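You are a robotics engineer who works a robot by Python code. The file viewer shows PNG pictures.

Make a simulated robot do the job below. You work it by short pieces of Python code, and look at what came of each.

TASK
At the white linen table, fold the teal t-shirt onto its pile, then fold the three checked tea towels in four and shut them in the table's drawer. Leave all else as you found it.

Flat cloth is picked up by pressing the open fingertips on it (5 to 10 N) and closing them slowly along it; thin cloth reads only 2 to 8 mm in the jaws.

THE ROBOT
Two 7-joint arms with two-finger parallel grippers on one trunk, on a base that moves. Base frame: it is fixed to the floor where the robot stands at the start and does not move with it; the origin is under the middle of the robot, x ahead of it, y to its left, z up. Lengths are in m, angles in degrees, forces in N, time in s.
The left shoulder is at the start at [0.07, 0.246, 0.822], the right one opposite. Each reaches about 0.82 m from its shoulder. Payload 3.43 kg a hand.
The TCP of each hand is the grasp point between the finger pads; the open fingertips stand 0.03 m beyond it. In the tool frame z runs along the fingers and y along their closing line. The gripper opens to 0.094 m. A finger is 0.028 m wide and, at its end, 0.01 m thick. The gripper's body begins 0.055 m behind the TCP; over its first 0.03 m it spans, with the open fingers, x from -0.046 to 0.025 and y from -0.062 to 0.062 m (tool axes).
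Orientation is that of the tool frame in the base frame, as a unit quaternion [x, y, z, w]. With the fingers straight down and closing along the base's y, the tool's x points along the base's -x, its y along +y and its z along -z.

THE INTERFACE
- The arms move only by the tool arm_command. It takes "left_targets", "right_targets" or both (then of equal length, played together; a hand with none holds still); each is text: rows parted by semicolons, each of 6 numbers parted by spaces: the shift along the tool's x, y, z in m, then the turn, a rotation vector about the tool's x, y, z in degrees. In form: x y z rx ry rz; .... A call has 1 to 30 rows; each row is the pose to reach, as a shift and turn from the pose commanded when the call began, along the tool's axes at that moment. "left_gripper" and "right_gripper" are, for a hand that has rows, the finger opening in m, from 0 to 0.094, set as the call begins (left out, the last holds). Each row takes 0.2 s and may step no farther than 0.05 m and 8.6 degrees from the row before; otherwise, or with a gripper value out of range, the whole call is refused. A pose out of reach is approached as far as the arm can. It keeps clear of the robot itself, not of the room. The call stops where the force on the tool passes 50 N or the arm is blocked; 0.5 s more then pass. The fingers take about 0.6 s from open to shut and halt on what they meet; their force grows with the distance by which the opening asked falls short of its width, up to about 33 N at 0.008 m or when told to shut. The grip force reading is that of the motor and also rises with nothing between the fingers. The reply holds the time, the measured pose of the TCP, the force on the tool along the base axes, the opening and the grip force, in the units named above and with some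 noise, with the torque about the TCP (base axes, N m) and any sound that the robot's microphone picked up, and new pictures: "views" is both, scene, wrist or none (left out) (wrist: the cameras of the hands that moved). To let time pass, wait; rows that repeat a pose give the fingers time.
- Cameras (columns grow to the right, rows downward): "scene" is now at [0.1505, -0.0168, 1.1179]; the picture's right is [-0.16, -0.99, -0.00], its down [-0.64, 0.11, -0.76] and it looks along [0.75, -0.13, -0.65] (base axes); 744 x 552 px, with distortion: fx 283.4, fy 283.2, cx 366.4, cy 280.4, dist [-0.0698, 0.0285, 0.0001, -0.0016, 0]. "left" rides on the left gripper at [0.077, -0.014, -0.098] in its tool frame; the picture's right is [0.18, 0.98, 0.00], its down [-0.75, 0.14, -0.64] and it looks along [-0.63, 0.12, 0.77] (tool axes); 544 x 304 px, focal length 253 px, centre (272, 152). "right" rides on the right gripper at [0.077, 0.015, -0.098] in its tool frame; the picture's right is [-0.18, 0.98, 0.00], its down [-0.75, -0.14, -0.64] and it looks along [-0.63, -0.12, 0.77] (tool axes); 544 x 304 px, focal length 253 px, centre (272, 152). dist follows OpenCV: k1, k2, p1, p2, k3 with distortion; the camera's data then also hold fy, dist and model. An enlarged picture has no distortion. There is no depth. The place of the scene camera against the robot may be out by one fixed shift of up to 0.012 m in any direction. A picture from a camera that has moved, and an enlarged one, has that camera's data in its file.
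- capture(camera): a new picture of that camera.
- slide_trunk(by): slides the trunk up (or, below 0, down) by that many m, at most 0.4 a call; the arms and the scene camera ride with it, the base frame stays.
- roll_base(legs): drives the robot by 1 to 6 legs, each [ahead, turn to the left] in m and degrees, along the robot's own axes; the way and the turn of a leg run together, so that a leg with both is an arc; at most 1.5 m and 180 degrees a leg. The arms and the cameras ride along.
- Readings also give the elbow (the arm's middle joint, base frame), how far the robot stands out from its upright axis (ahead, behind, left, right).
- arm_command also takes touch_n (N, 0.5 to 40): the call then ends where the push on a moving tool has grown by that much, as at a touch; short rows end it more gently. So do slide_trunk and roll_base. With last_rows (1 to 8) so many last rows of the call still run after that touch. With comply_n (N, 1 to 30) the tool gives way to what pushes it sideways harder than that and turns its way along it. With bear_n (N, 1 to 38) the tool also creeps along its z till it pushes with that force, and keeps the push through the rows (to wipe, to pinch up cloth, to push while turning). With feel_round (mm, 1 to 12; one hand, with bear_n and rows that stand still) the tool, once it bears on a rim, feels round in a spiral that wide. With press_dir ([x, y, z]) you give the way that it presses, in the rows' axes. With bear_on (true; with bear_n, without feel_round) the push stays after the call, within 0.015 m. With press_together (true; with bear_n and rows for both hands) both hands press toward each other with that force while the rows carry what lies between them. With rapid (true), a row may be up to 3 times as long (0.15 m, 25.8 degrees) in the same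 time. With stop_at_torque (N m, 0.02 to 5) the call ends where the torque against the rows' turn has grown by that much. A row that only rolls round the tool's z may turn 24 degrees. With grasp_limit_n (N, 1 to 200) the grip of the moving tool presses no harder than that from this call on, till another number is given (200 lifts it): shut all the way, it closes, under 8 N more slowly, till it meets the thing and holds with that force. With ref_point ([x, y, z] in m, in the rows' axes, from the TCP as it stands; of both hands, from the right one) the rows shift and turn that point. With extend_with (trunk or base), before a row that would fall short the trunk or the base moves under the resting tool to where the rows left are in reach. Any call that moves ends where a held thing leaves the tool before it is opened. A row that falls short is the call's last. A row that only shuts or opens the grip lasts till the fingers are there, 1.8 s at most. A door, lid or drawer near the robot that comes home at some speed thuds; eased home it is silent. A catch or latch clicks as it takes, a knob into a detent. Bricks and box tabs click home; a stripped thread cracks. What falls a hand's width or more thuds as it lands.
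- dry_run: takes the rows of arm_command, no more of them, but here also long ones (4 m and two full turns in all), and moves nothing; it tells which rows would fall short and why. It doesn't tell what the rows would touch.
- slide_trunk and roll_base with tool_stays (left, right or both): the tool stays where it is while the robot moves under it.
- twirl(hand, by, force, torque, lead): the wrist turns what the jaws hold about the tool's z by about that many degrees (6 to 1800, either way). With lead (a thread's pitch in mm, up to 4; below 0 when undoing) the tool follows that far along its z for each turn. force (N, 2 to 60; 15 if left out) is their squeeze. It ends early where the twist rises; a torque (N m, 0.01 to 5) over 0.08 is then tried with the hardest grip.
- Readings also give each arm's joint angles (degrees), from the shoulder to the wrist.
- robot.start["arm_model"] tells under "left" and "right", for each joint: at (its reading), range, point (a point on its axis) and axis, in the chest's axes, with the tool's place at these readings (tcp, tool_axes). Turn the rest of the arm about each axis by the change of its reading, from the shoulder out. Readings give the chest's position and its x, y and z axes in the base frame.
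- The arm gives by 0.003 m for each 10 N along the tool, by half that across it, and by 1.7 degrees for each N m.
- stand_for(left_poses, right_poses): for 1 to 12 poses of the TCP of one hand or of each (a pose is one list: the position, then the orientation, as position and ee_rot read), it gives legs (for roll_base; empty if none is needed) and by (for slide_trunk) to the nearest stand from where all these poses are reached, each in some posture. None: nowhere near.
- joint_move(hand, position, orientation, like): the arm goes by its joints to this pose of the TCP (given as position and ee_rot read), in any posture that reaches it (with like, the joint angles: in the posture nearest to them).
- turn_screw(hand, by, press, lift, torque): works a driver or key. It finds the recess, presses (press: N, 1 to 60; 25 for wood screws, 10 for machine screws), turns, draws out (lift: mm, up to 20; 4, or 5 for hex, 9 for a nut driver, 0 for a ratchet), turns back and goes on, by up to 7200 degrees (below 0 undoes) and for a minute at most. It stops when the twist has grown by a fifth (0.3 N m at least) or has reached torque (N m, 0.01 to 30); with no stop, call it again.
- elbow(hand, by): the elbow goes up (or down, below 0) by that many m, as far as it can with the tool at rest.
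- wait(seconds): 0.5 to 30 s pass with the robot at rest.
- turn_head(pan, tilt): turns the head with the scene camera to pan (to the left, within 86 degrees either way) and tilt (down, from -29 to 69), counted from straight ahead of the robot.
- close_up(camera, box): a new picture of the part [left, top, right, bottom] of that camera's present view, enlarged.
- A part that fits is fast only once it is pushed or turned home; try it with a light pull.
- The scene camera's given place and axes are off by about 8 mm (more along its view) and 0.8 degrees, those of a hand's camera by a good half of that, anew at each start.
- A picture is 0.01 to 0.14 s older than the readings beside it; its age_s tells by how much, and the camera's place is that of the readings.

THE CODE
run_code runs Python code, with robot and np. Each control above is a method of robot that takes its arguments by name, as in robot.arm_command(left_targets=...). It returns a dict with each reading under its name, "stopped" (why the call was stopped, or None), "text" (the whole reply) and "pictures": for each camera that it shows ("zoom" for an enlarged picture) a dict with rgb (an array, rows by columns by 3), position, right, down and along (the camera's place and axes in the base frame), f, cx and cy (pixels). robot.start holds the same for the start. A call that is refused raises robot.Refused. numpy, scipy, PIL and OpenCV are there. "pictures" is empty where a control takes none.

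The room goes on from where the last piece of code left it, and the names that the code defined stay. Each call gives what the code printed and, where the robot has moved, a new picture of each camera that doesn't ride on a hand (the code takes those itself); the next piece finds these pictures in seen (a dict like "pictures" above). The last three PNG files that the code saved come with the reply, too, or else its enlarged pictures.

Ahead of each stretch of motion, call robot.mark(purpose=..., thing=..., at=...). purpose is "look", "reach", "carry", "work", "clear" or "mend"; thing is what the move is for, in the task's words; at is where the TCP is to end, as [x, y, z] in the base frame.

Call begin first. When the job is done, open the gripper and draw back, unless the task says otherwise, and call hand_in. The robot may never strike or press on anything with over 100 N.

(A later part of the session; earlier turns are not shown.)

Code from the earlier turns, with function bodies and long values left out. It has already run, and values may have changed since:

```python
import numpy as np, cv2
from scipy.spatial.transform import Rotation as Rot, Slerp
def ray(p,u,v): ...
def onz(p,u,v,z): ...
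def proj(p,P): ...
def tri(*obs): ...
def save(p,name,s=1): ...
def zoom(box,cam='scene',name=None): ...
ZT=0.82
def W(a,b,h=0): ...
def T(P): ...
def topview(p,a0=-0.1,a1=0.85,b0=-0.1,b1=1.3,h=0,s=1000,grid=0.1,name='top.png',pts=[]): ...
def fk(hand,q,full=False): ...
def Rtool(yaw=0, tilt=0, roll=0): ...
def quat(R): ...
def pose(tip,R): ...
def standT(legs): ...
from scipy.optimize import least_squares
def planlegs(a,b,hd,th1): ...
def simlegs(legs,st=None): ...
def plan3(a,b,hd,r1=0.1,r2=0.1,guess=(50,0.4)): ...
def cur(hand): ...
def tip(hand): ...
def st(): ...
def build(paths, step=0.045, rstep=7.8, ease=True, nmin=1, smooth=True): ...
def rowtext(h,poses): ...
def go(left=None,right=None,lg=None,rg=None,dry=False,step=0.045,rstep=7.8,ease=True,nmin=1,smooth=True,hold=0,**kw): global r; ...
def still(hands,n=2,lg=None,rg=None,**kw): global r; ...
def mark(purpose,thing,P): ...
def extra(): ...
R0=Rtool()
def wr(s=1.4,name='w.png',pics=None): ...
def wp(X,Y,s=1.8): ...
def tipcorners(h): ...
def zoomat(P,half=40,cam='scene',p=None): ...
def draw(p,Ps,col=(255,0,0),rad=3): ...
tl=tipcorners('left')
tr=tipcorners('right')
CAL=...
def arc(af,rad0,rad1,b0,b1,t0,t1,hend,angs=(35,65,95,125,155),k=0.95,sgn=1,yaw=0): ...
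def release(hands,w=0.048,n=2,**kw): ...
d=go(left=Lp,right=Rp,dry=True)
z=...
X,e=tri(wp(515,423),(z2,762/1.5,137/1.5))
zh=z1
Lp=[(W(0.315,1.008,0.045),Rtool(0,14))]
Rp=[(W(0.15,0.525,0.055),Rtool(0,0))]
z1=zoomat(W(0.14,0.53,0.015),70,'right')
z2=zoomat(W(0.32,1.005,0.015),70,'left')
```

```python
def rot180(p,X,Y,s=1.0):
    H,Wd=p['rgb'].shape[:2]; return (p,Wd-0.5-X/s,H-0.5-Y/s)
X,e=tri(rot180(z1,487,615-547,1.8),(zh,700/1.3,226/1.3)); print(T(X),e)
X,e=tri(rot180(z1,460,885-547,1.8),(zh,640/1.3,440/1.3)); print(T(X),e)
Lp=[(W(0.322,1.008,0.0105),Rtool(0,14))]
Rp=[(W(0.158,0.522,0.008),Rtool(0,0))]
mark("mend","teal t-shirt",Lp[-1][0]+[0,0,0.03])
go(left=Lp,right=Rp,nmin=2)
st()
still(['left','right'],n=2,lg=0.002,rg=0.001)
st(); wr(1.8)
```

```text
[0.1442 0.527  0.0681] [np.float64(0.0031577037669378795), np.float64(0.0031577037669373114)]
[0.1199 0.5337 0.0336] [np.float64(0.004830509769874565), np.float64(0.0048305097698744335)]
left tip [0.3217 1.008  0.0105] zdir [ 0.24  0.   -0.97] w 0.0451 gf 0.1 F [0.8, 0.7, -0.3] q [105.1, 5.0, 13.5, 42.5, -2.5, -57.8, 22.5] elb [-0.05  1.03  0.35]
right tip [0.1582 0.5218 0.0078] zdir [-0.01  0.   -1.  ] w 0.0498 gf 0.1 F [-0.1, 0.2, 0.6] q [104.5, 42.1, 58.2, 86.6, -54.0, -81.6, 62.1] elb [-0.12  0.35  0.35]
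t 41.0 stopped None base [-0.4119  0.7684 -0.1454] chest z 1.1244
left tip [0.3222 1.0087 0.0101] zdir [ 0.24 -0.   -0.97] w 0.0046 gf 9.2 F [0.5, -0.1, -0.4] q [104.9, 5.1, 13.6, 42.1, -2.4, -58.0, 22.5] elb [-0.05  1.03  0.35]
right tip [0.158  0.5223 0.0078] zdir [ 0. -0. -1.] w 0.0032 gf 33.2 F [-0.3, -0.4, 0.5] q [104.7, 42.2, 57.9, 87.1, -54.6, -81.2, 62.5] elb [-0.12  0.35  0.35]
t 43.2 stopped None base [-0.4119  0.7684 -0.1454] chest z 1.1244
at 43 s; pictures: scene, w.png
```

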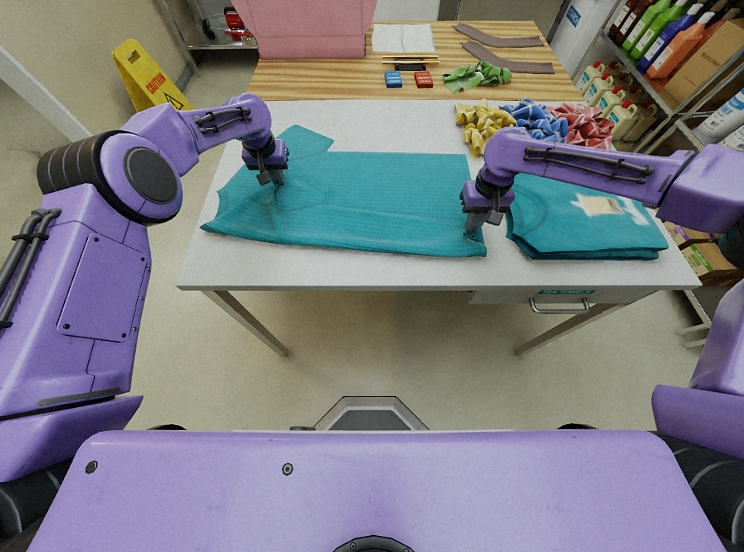

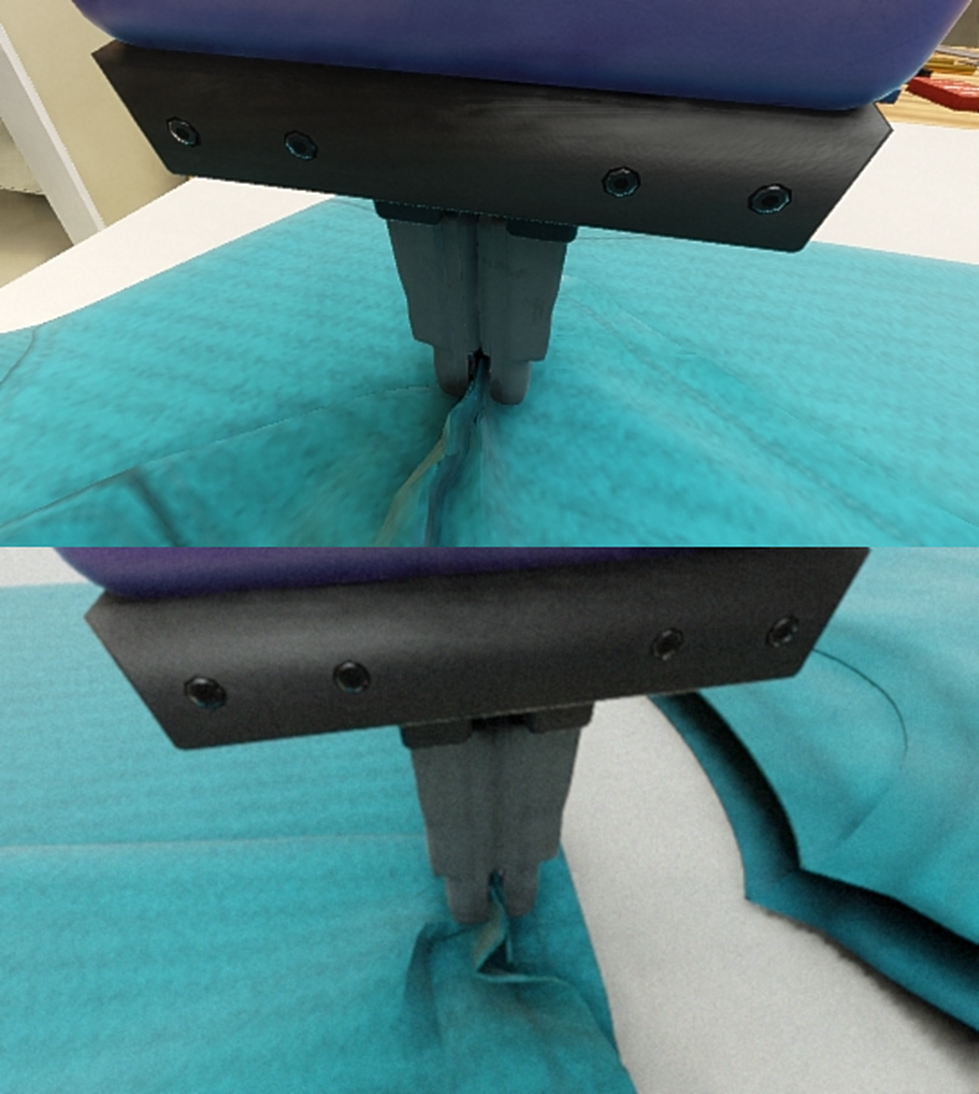

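```python
Lp=[(W(0.27,1.012,0.09),Rtool(0,10)),(W(0.17,1.018,0.175),Rtool(0,5)),(W(0.055,1.022,0.21),Rtool(0,5))]
Rp=[(W(0.14,0.514,0.04),Rtool(0,0)),(W(0.10,0.508,0.072),Rtool(0,0)),(W(0.045,0.505,0.088),Rtool(0,0))]
d=go(left=Lp,right=Rp,dry=True)
if 'every row' in d['text']:
    mark("mend","teal t-shirt",Lp[-1][0]+[0,0,0.03])
    go(left=Lp,right=Rp,step=0.035)
    st(); wr(1.4)
    z=zoom([150,110,520,330],name='z1.png'); topview(z,a0=-0.05,a1=0.65,b0=0.4,b1=1.25,s=1300,h=0.003,grid=0.05)
```

```text
9 rows: every row is in reach
left tip [0.0564 1.0213 0.2092] zdir [ 0.09 -0.   -1.  ] w 0.0046 gf 9.3 F [0.7, -1.0, -1.3] q [171.8, 16.7, 7.4, 115.1, -4.7, -64.0, 33.8] elb [-0.27  1.09  0.57]
right tip [0.0458 0.5054 0.0882] zdir [-0.01  0.   -1.  ] w 0.0032 gf 32.9 F [0.5, 0.7, -0.2] q [122.4, 62.7, 55.3, 117.2, -51.5, -94.1, 77.6] elb [-0.2   0.28  0.37]
t 46.0 stopped None base [-0.4119  0.7684 -0.1454] chest z 1.1244
at 47 s; pictures: scene, w.png, z1.png, top.png
```

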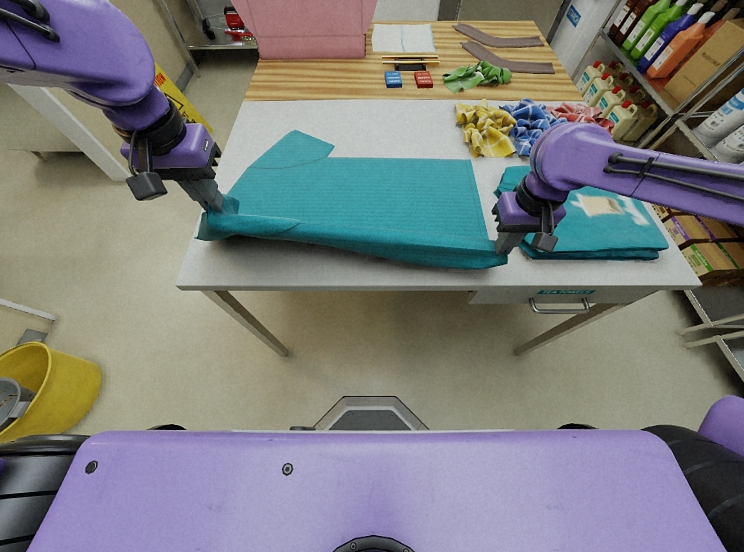

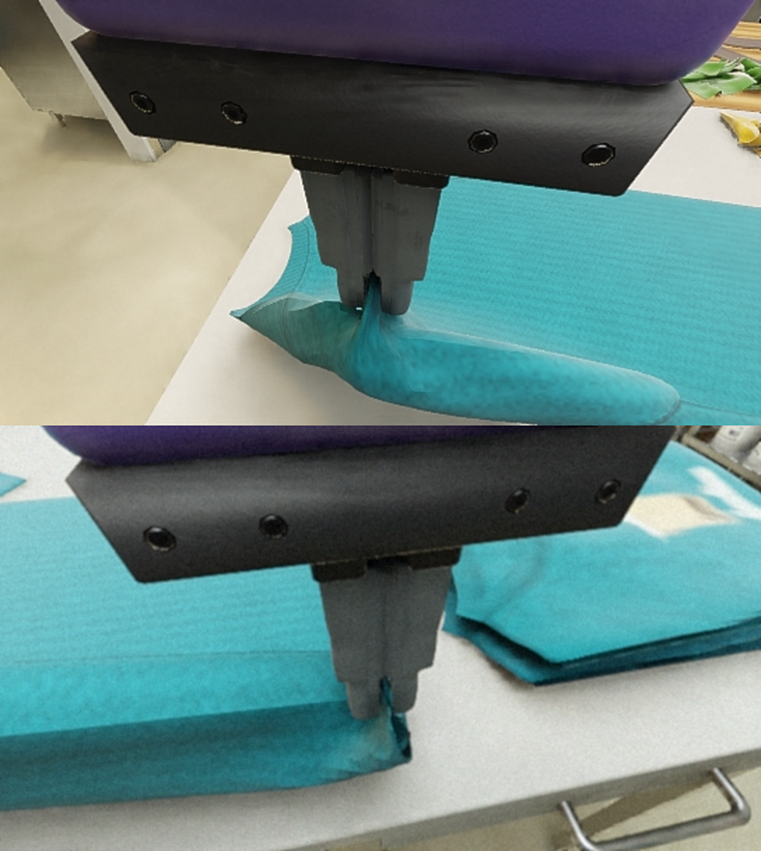

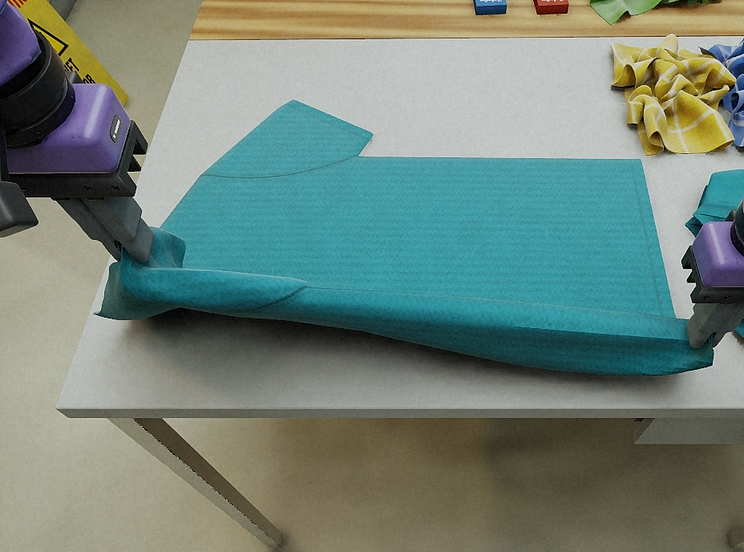

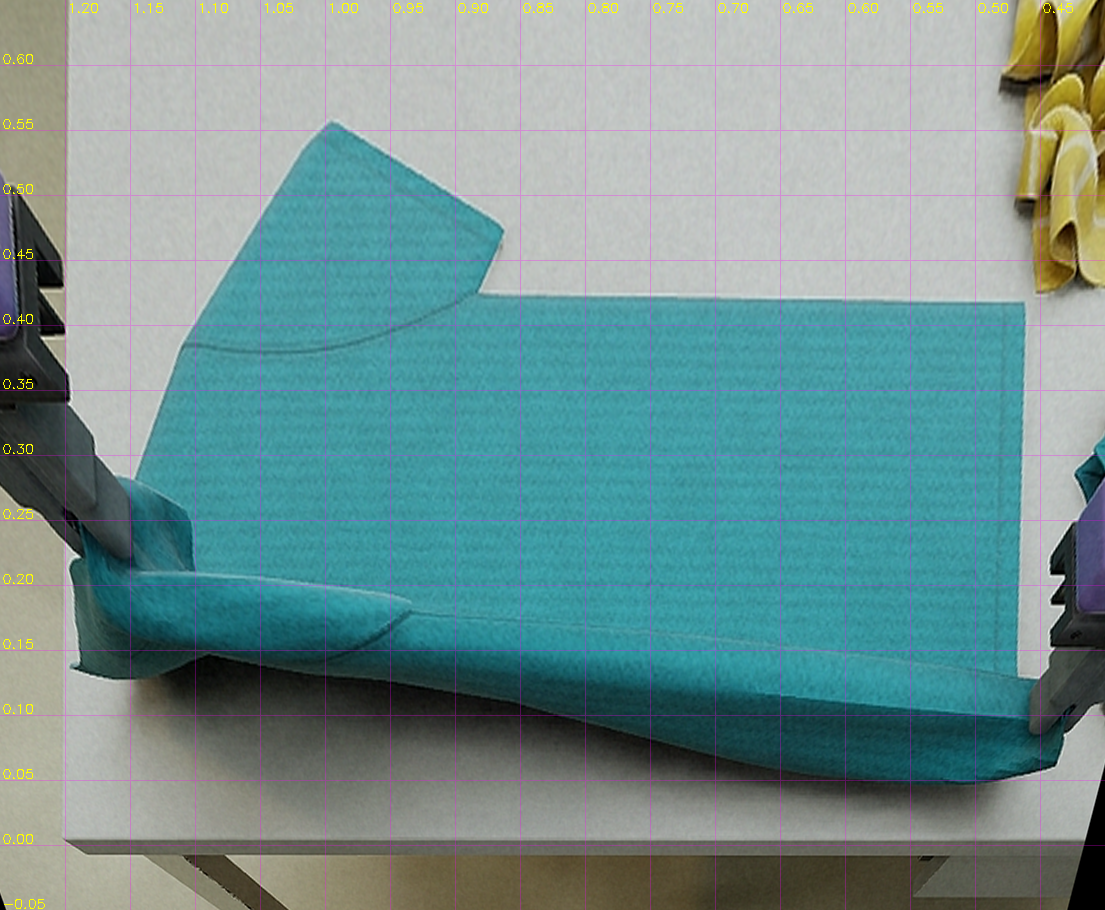

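```python
Lp=[(W(0.05,1.022,0.165),Rtool(0,5)),(W(0.12,1.022,0.10),Rtool(0,8)),(W(0.21,1.022,0.014),Rtool(0,10))]
Rp=[(W(0.04,0.503,0.068),Rtool(0,0)),(W(0.075,0.502,0.045),Rtool(0,0)),(W(0.115,0.502,0.014),Rtool(0,0))]
mark("mend","teal t-shirt",Lp[-1][0]+[0,0,0.03])
go(left=Lp,right=Rp,step=0.035)
st(); wr(1.4)
z=zoom([150,110,520,330],name='z1.png'); topview(z,a0=-0.05,a1=0.65,b0=0.4,b1=1.25,s=1300,h=0.003,grid=0.05)
```

```text
left tip [0.2089 1.0232 0.0143] zdir [ 0.17  0.   -0.98] w 0.0046 gf 8.9 F [0.2, -0.5, 0.8] q [126.6, 11.9, 10.6, 83.6, -15.4, -41.4, 26.7] elb [-0.1   1.07  0.45]
right tip [0.1142 0.5021 0.0146] zdir [ 0.  0. -1.] w 0.0032 gf 32.9 F [-0.1, 0.7, 0.2] q [108.8, 51.7, 56.0, 99.4, -58.1, -81.7, 65.9] elb [-0.15  0.31  0.35]
t 49.4 stopped None base [-0.4119  0.7684 -0.1454] chest z 1.1239
at 49 s; pictures: scene, w.png, z1.png, top.png
```

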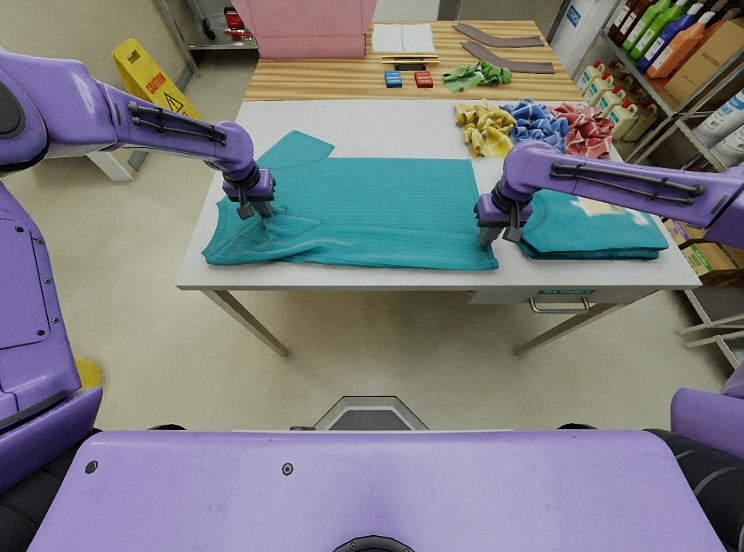

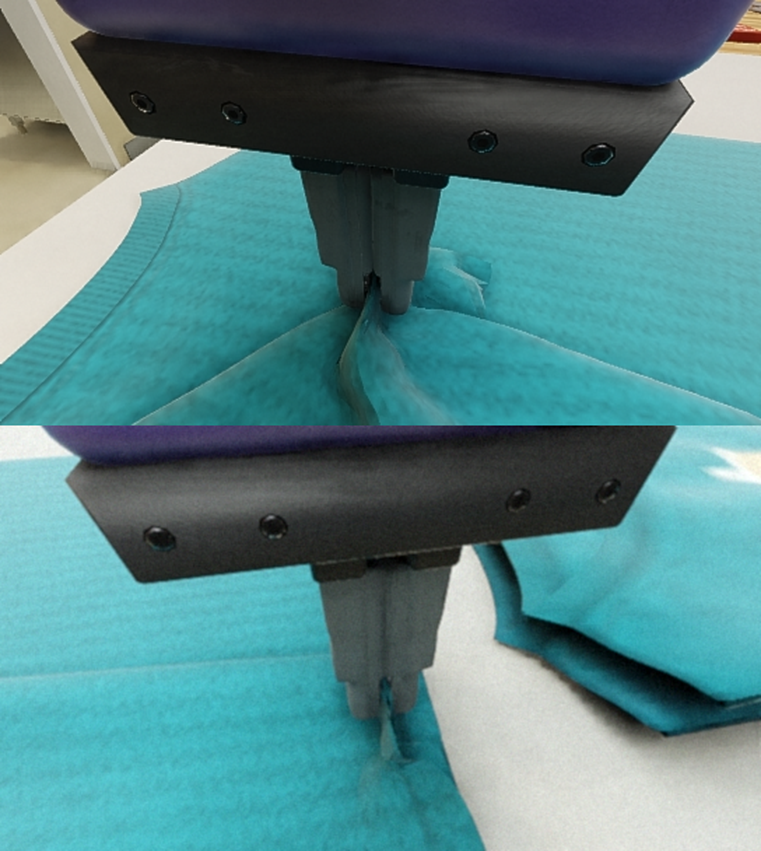

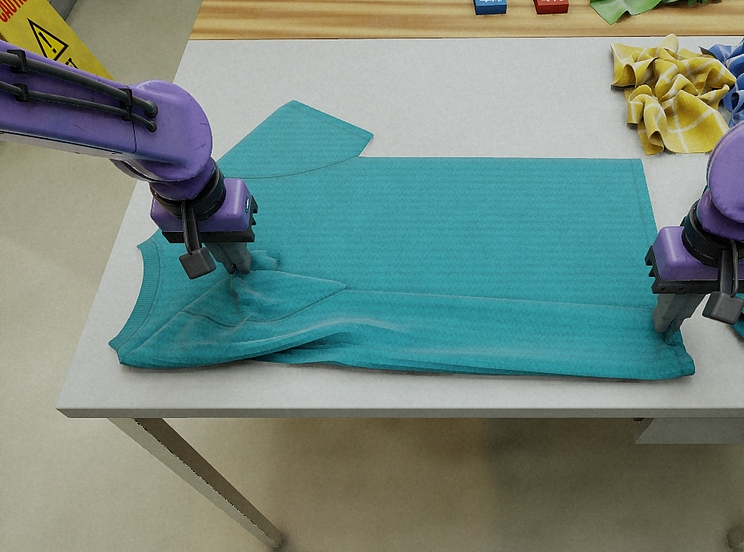

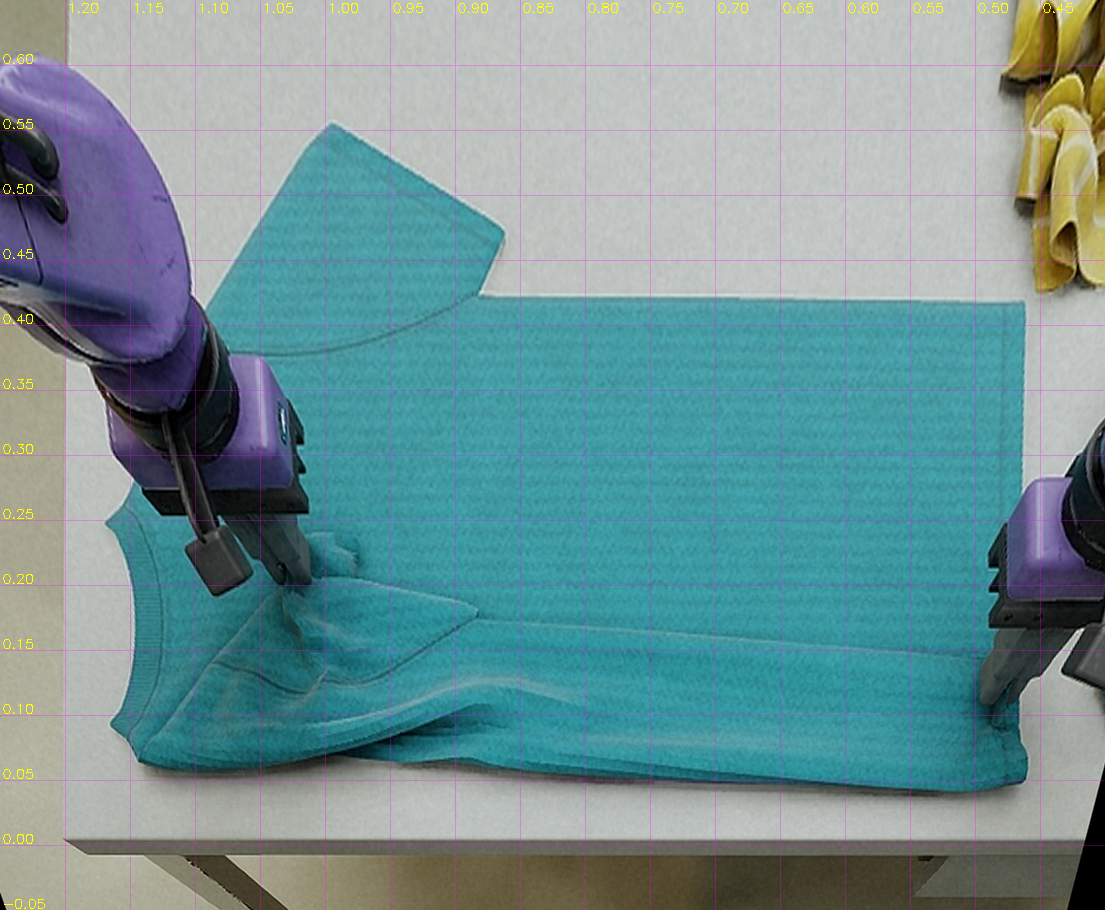

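```python
mark("mend","teal t-shirt",W(0.232,1.024,0.044))
go(left=[(W(0.232,1.024,0.014),Rtool(0,10))],nmin=2)
mark("clear","teal t-shirt",W(0.25,1.02,0.15))
release(['left','right'],0.04,n=2)
go(left=[(W(0.234,1.024,0.06),Rtool(0,10)),(W(0.26,1.02,0.13),Rtool(0,5))],right=[(W(0.116,0.502,0.06),R0),(W(0.16,0.51,0.13),R0)])
st()
z=zoom([150,110,520,330],name='z1.png'); topview(z,a0=-0.05,a1=0.65,b0=0.4,b1=1.25,s=1300,h=0.003,grid=0.05)
```

```text
left tip [0.2597 1.019  0.1298] zdir [ 0.08  0.   -1.  ] w 0.0397 gf 0.0 F [0.5, -0.1, -0.3] q [125.5, 10.7, 16.7, 59.2, -1.0, -75.5, 30.5] elb [-0.09  1.06  0.44]
right tip [0.16   0.5108 0.1304] zdir [ 0.  0. -1.] w 0.0401 gf 0.0 F [-0.6, 0.0, 0.0] q [117.6, 44.5, 60.0, 87.5, -40.8, -97.4, 65.7] elb [-0.14  0.34  0.39]
t 52.7 stopped None base [-0.4119  0.7684 -0.1454] chest z 1.1244
at 53 s; pictures: scene, z1.png, top.png
```

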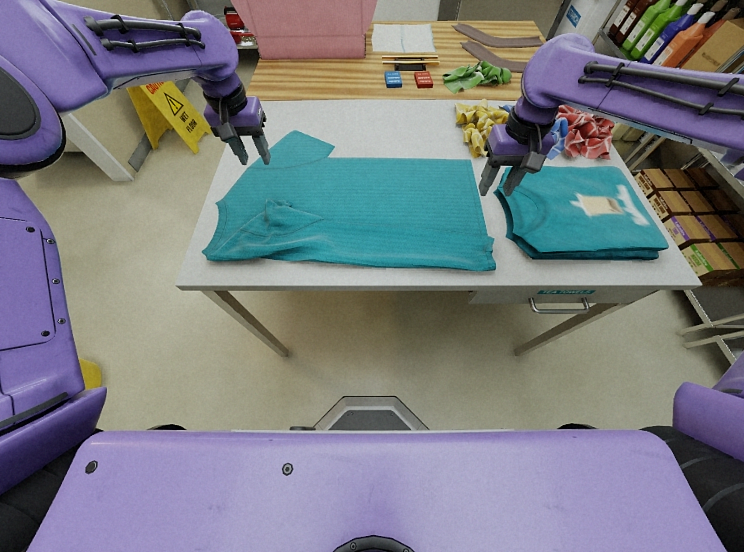

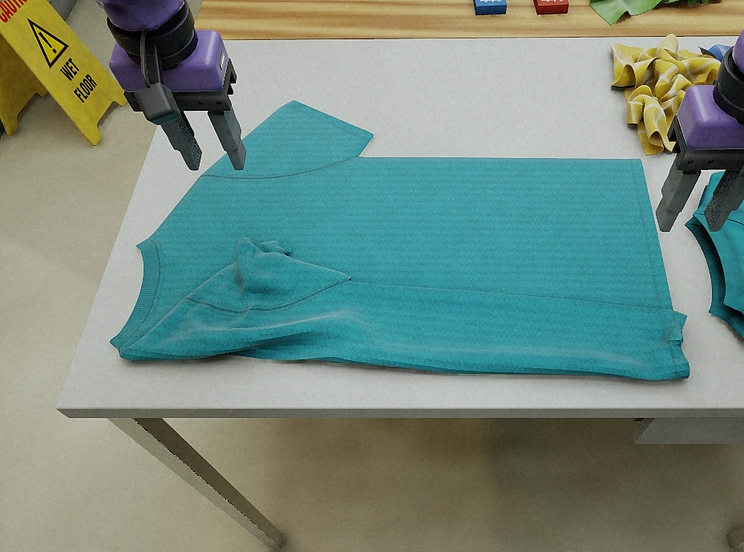

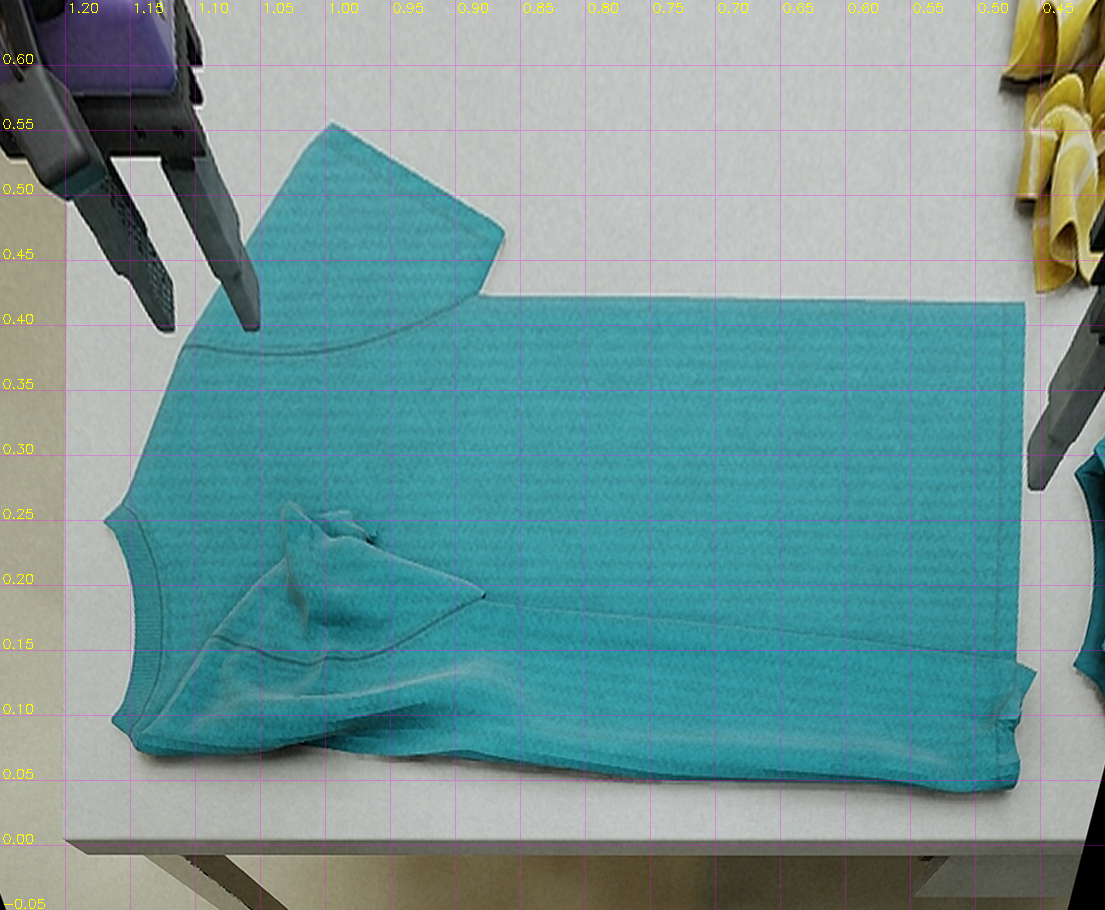

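```python
RL=Rtool(-90); RR=Rtool(90)
for aa in (0.45,0.53,0.6,0.7,0.8,0.9):
    s=robot.stand_for(left_poses=[pose(W(aa,0.99),RL)],right_poses=[pose(W(aa-0.13,0.5),RR)])
    print(aa,s['legs'],s['by'],simlegs(s['legs']) if s['legs'] is not None else None)
```

```text
0.45 [[0.3, 0.0]] 0.0 [-0.1119  0.7676 -0.1454]
0.53 [[0.375, 0.0]] 0.0 [-0.0369  0.7674 -0.1454]
0.6 [[0.45, 0.0]] 0.0 [ 0.0381  0.7672 -0.1454]
0.7 [[0.45, 0.0]] -0.1 [ 0.0381  0.7672 -0.1454]
0.8 None None None
0.9 None None None
at 53 s; pictures: scene
```

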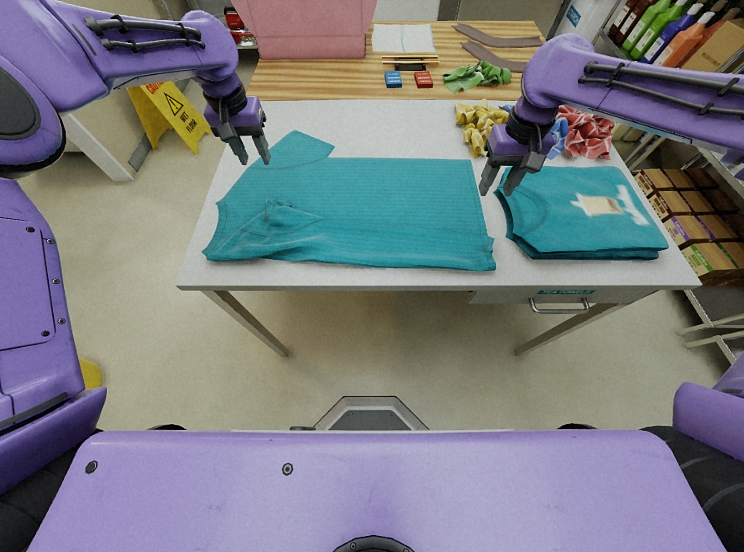

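```python
mark("reach","teal t-shirt",W(0.528,0.99,0.06))
r=robot.roll_base(legs=[[0.275,0]])
st(); extra()
Lp=[(W(0.526,0.99,0.05),Rtool(-80)),(W(0.526,0.99,0.028),RL)]
Rp=[(W(0.40,0.505,0.06),Rtool(80)),(W(0.396,0.50,0.028),RR)]
d=go(left=Lp,right=Rp,dry=True)
```

```text
left tip [0.5325 1.0189 0.13  ] zdir [ 0.09  0.   -1.  ] w 0.0397 gf 0.0 F [0.3, 0.3, -0.4] q [122.2, 10.0, 17.3, 54.2, 0.1, -77.9, 30.5] elb [0.19 1.06 0.43]
right tip [0.4323 0.5104 0.1306] zdir [ 0. -0. -1.] w 0.0401 gf 0.1 F [-0.3, -0.2, 0.3] q [116.2, 42.8, 60.3, 84.3, -40.3, -97.5, 64.4] elb [0.14 0.34 0.39]
t 55.3 stopped None base [-0.1351  0.7696 -0.2454] chest z 1.1225

13 rows: every row is in reach
at 55 s; pictures: scene
```

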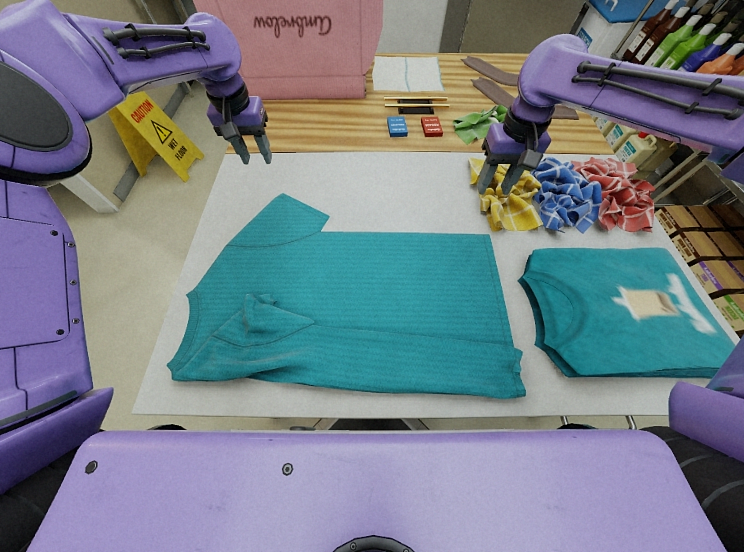

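```python
zprev=z
p6=robot.capture(camera='scene')['pictures']['scene']
z6=zoom([160,160,540,420],name='z1.png')
zl6=zoomat(tip('left'),35); zr6=zoomat(tip('right'),35); tl6=tipcorners('left'); tr6=tipcorners('right')
save(np.concatenate([draw(zl6,tl6),draw(zr6,tr6)],1),'z2.png')
print(proj(zl6,tl6),proj(zr6,tr6))
go(left=Lp,right=Rp,lg=0.036,rg=0.036)
st(); extra(); wr(1.8)
```

```text
[[308.8049 318.349 ]
 [440.1638 318.7185]
 [324.1277 249.3299]
 [453.2678 249.6969]] [[306.9132 324.4299]
 [450.5172 323.8038]
 [287.9979 251.4963]
 [428.4803 250.8874]]
left tip [0.5277 0.9897 0.0276] zdir [-0. -0. -1.] w 0.0357 gf 0.0 F [0.1, -0.1, 0.1] q [105.2, 11.8, 33.3, 46.1, -15.7, -79.9, -51.6] elb [0.22 1.06 0.35]
right tip [0.3985 0.4998 0.0283] zdir [-0.  0. -1.] w 0.0361 gf 0.0 F [0.1, -0.3, 0.0] q [96.6, 52.4, 72.9, 93.8, -58.5, -93.1, -21.8] elb [0.13 0.31 0.32]
t 59.5 stopped None base [-0.1351  0.7695 -0.2454] chest z 1.1231
left joints allow a turn about the tool's z of: [130.0, -240.0]
right joints allow a turn about the tool's z of: [270.0, -160.0]
at 59 s; pictures: scene, z1.png, z2.png, w.png
```

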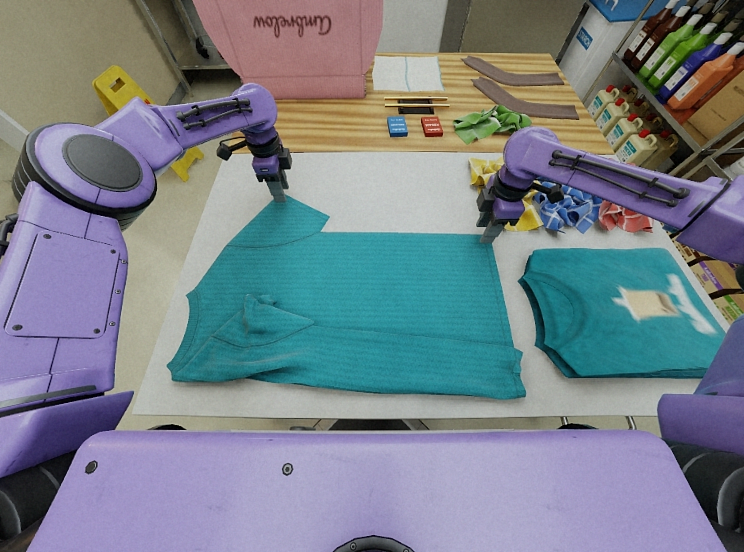

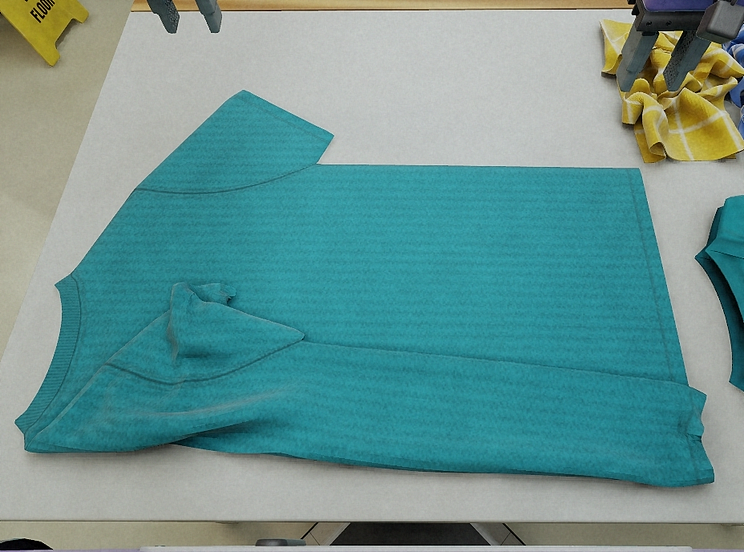

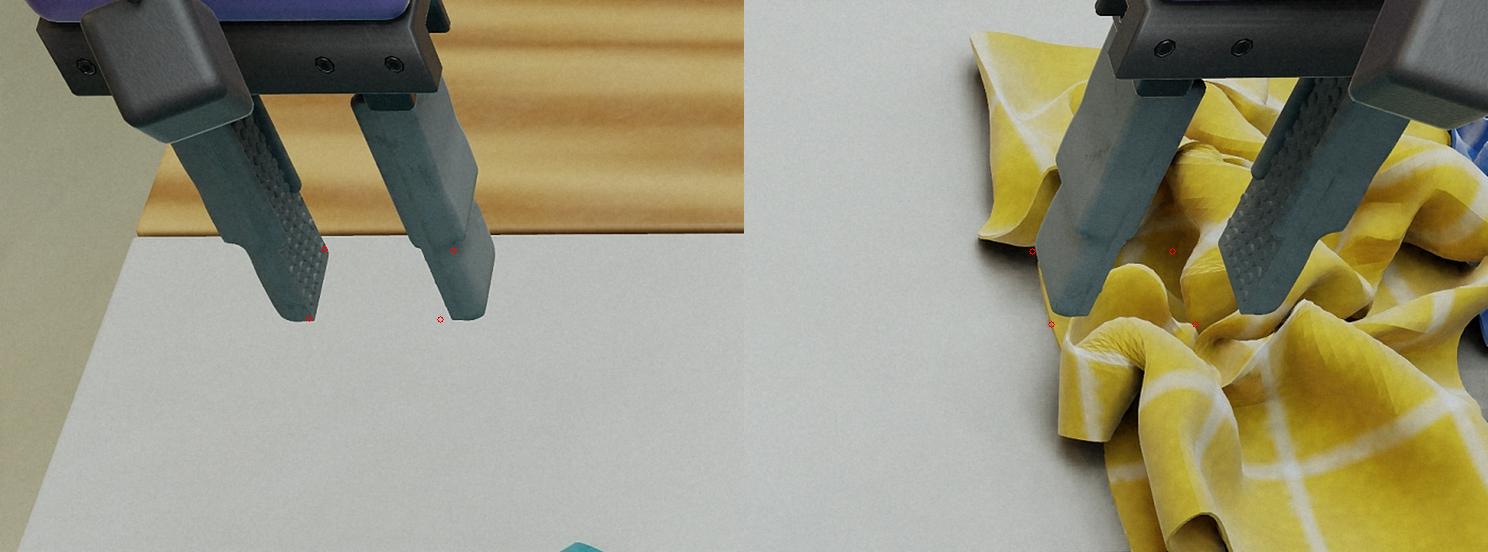

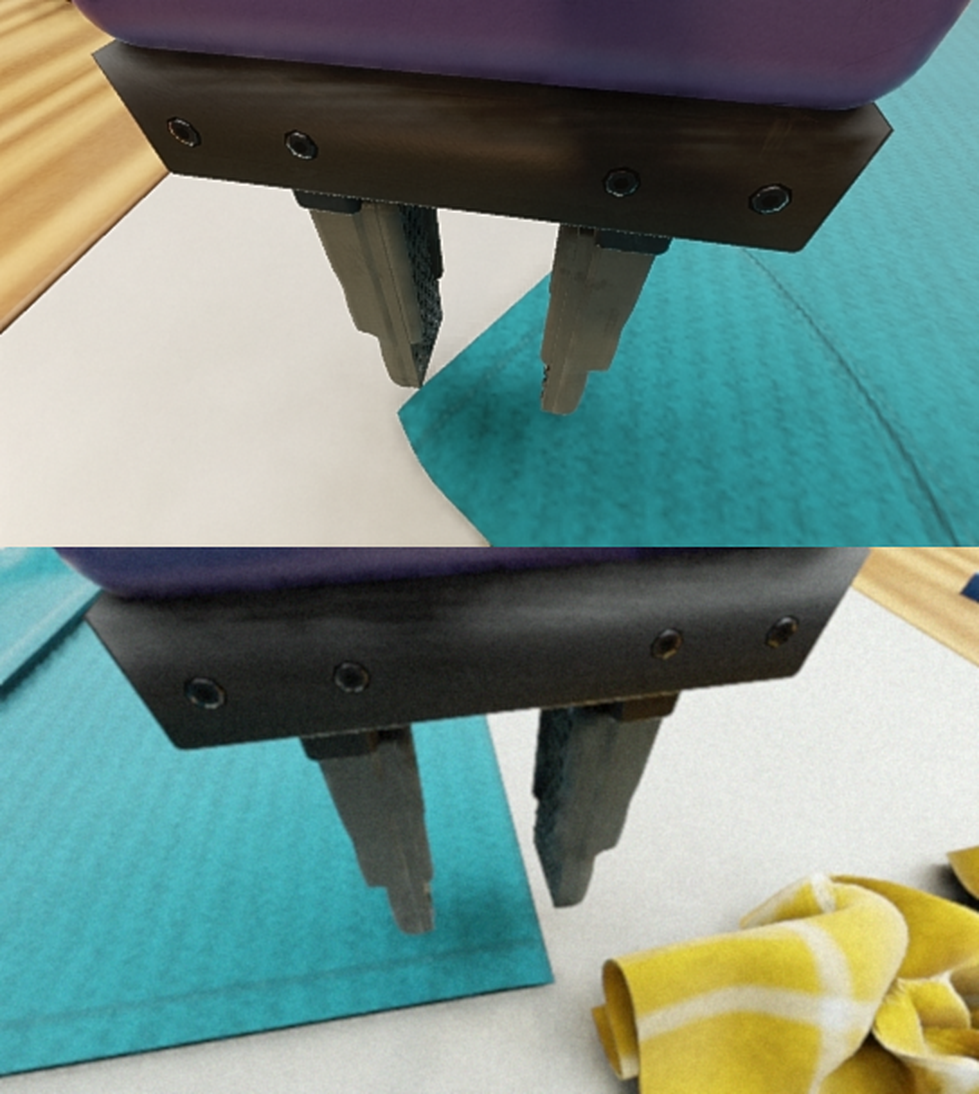

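```python
import copy
_ray,_proj=ray,proj
def corr(p,x):
    q={k:v for k,v in p.items()}
    M=np.stack([p['right'],p['down'],p['along']],1).astype(float)
    q['position']=np.array(p['position'])+M@x[:3]
    M2=M@Rot.from_rotvec(x[3:6]).as_matrix()
    q['right'],q['down'],q['along']=M2[:,0],M2[:,1],M2[:,2]; return q
def gapdir(t,i): 
    d=t[0]-t[1]; d=d/np.linalg.norm(d); return d*(1 if i%2==0 else -1)
FO=[('scene',c[0],t[i],gapdir(t,i),c[2]) for c,(t,i) in zip(CAL,[(tl,0),(tl,1),(tl,2),(tr,0),(tr,1),(tr,3)])]
FO+=[('scene',zl6,tl6[i],gapdir(tl6,i),uv) for i,uv in [(0,(313,320)),(1,(453,319)),(2,(328,253))]]
FO+=[('scene',zr6,tr6[i],gapdir(tr6,i),uv) for i,uv in [(0,(344,315)),(1,(498,313)),(3,(475,243))]]
a_=tipcorners('left'); b_=tipcorners('right')
FO+=[('left',pl,a_[i],gapdir(a_,i),wp(*uv)[1:]) for i,uv in [(0,(421,387)),(1,(542,412)),(2,(441,318))]]
FO+=[('right',pr,b_[i],gapdir(b_,i),wp(*uv)[1:]) for i,uv in [(0,(435,931)),(1,(555,908)),(3,(534,843))]]
SO=[[('scene',z6,640,168),('scene',zprev,641,159),('right',)+wp(553,982)],
    [('scene',z6,244,90),('scene',zprev,294,100),('left',)+wp(398,412)],
    [('scene',z6,334,135),('scene',zprev,373,134)],
    [('scene',z6,55,287),('scene',zprev,137,246)],
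    [('scene',z6,318,164),('scene',zprev,360,156)]]
ix={'scene':0,'left':6,'right':12}
def res(x):
    o=[]
    for c,p,P,g,uv in FO:
        O,d=_ray(corr(p,x[ix[c]:ix[c]+6]),*uv); v=P+g*x[18]-O; o+=list(np.cross(v,d)/0.001)
    for obs in SO:
        Ps=np.array([onz(corr(p,x[ix[c]:ix[c]+6]),u,v,ZT+0.003) for c,p,u,v in obs]); o+=list(((Ps-Ps.mean(0))[:,:2]/0.0012).ravel())
    sg=np.r_[[0.008]*3,[0.012]*3,[0.004]*3,[0.007]*3,[0.004]*3,[0.007]*3,0.002]
    return np.r_[o,x/sg]
sol=least_squares(res,np.zeros(19)); CX=sol.x
print(CX[:6],CX[6:12],CX[12:18],CX[18],np.sqrt(np.mean(sol.fun**2)),np.abs(sol.fun).max())
def fix(p,cam): return corr(p,CX[ix[cam]:ix[cam]+6])
for obs in SO: print([T(onz(fix(p,c),u,v,ZT+0.003))[:2] for c,p,u,v in obs])
def cap(cam='scene'): return fix(robot.capture(camera=cam)['pictures'][cam],cam)
def zoom(box,cam='scene',name=None):
    z=fix(robot.close_up(camera=cam,box=[int(b) for b in box])['pictures']['zoom'],cam)
    if name: save(z,name)
    return z
def zoomat(P,half=40,cam='scene',p=None):
    p=p or cap(cam)
    u,v=proj(p,P)[0]; H,Wd=p['rgb'].shape[:2]
    hw=half*Wd/H
    u=np.clip(u,hw,Wd-hw); v=np.clip(v,half,H-half)
    return zoom([u-hw,v-half,u+hw,v+half],cam)
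def wr(s=1.8,name='w.png'):
    ims=[]
    for h in ('left','right'):
        p=cap(h); globals()['p'+h[0]]=p; ims.append(p['rgb'][::-1,::-1])
    save(np.concatenate(ims,0),name,s)
topview(fix(p6,'scene'))
```

```text
[-0.0027  0.0005  0.0117  0.0059 -0.0072  0.0044] [ 0.0003  0.0053  0.0021 -0.0045 -0.001   0.0013] [-0.0002 -0.0023 -0.0017  0.0007  0.0001  0.0008] 0.0009351564307815414 0.46654317591876665 1.5176679310790107
[array([0.4149, 0.4722]), array([0.4136, 0.4727]), array([0.4154, 0.4726])]
[array([0.5566, 0.9994]), array([0.5577, 0.9984]), array([0.5576, 1.0019])]
[array([0.4732, 0.8673]), array([0.4742, 0.8683])]
[array([0.2511, 1.173 ]), array([0.2525, 1.1727])]
[array([0.4248, 0.8851]), array([0.4254, 0.8851])]
at 59 s; pictures: top.png
```

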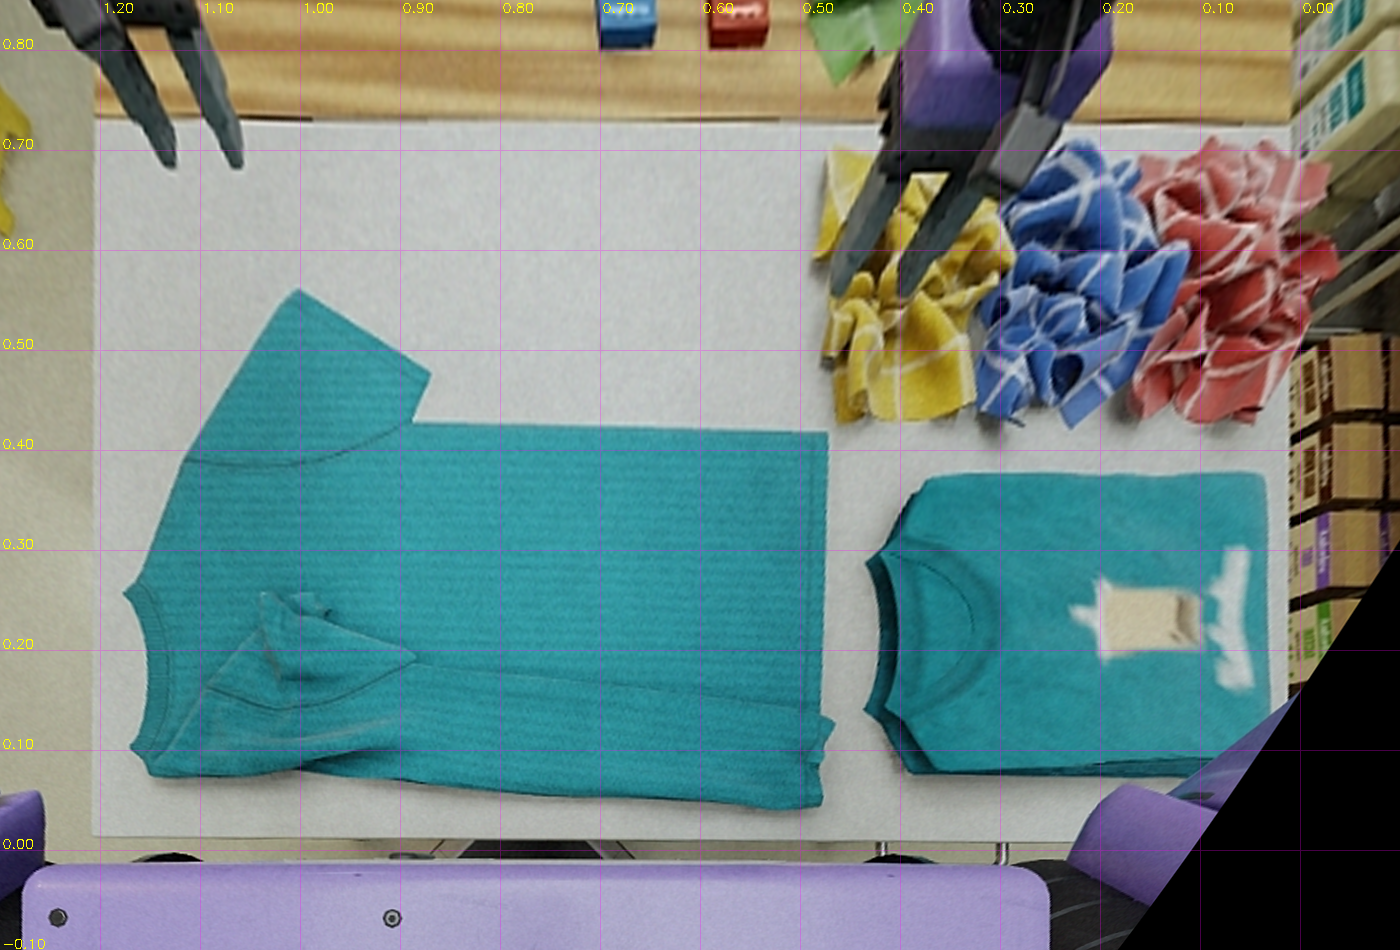

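```python
def pinch(left=None,right=None,force=7,g=0.002):
    # left/right: (fingertip point just above the cloth, R)
    hands=[h for h,v in (('left',left),('right',right)) if v is not None]
    go(left=[left] if left is not None else None,right=[right] if right is not None else None,nmin=2,hold=3,bear_n=force)
    print('pressed',[(h,T(tip(h)),r[h+'_force']) for h in hands])
    still(hands,n=2,lg=g if left is not None else None,rg=g if right is not None else None,bear_n=force)
mark("reach","teal t-shirt",W(0.527,0.997,0.032))
pinch((W(0.527,0.997,0.005),RL),(W(0.392,0.493,0.005),RR))
st(); extra(); wr(1.8)
```

```text
pressed [('left', array([0.5273, 0.9961, 0.0015]), [1.0, -1.3, 10.1]), ('right', array([0.3915, 0.4939, 0.0013]), [1.9, 0.4, 9.3])]
left tip [0.5271 0.9965 0.0017] zdir [ 0.01 -0.   -1.  ] w 0.0042 gf 10.5 F [-0.6, 0.7, 7.3] q [102.1, 11.9, 32.7, 44.8, -16.7, -76.7, -54.1] elb [0.22 1.06 0.34]
right tip [0.391  0.4939 0.0015] zdir [ 0. -0. -1.] w 0.0053 gf 11.6 F [-0.3, 0.2, 6.5] q [94.6, 53.2, 70.9, 94.7, -62.6, -88.7, -23.2] elb [0.13 0.31 0.31]
t 62.6 stopped None base [-0.1351  0.7695 -0.2454] chest z 1.1231
left joints allow a turn about the tool's z of: [130.0, -250.0]
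right joints allow a turn about the tool's z of: [280.0, -150.0]
at 63 s; pictures: scene, w.png
```

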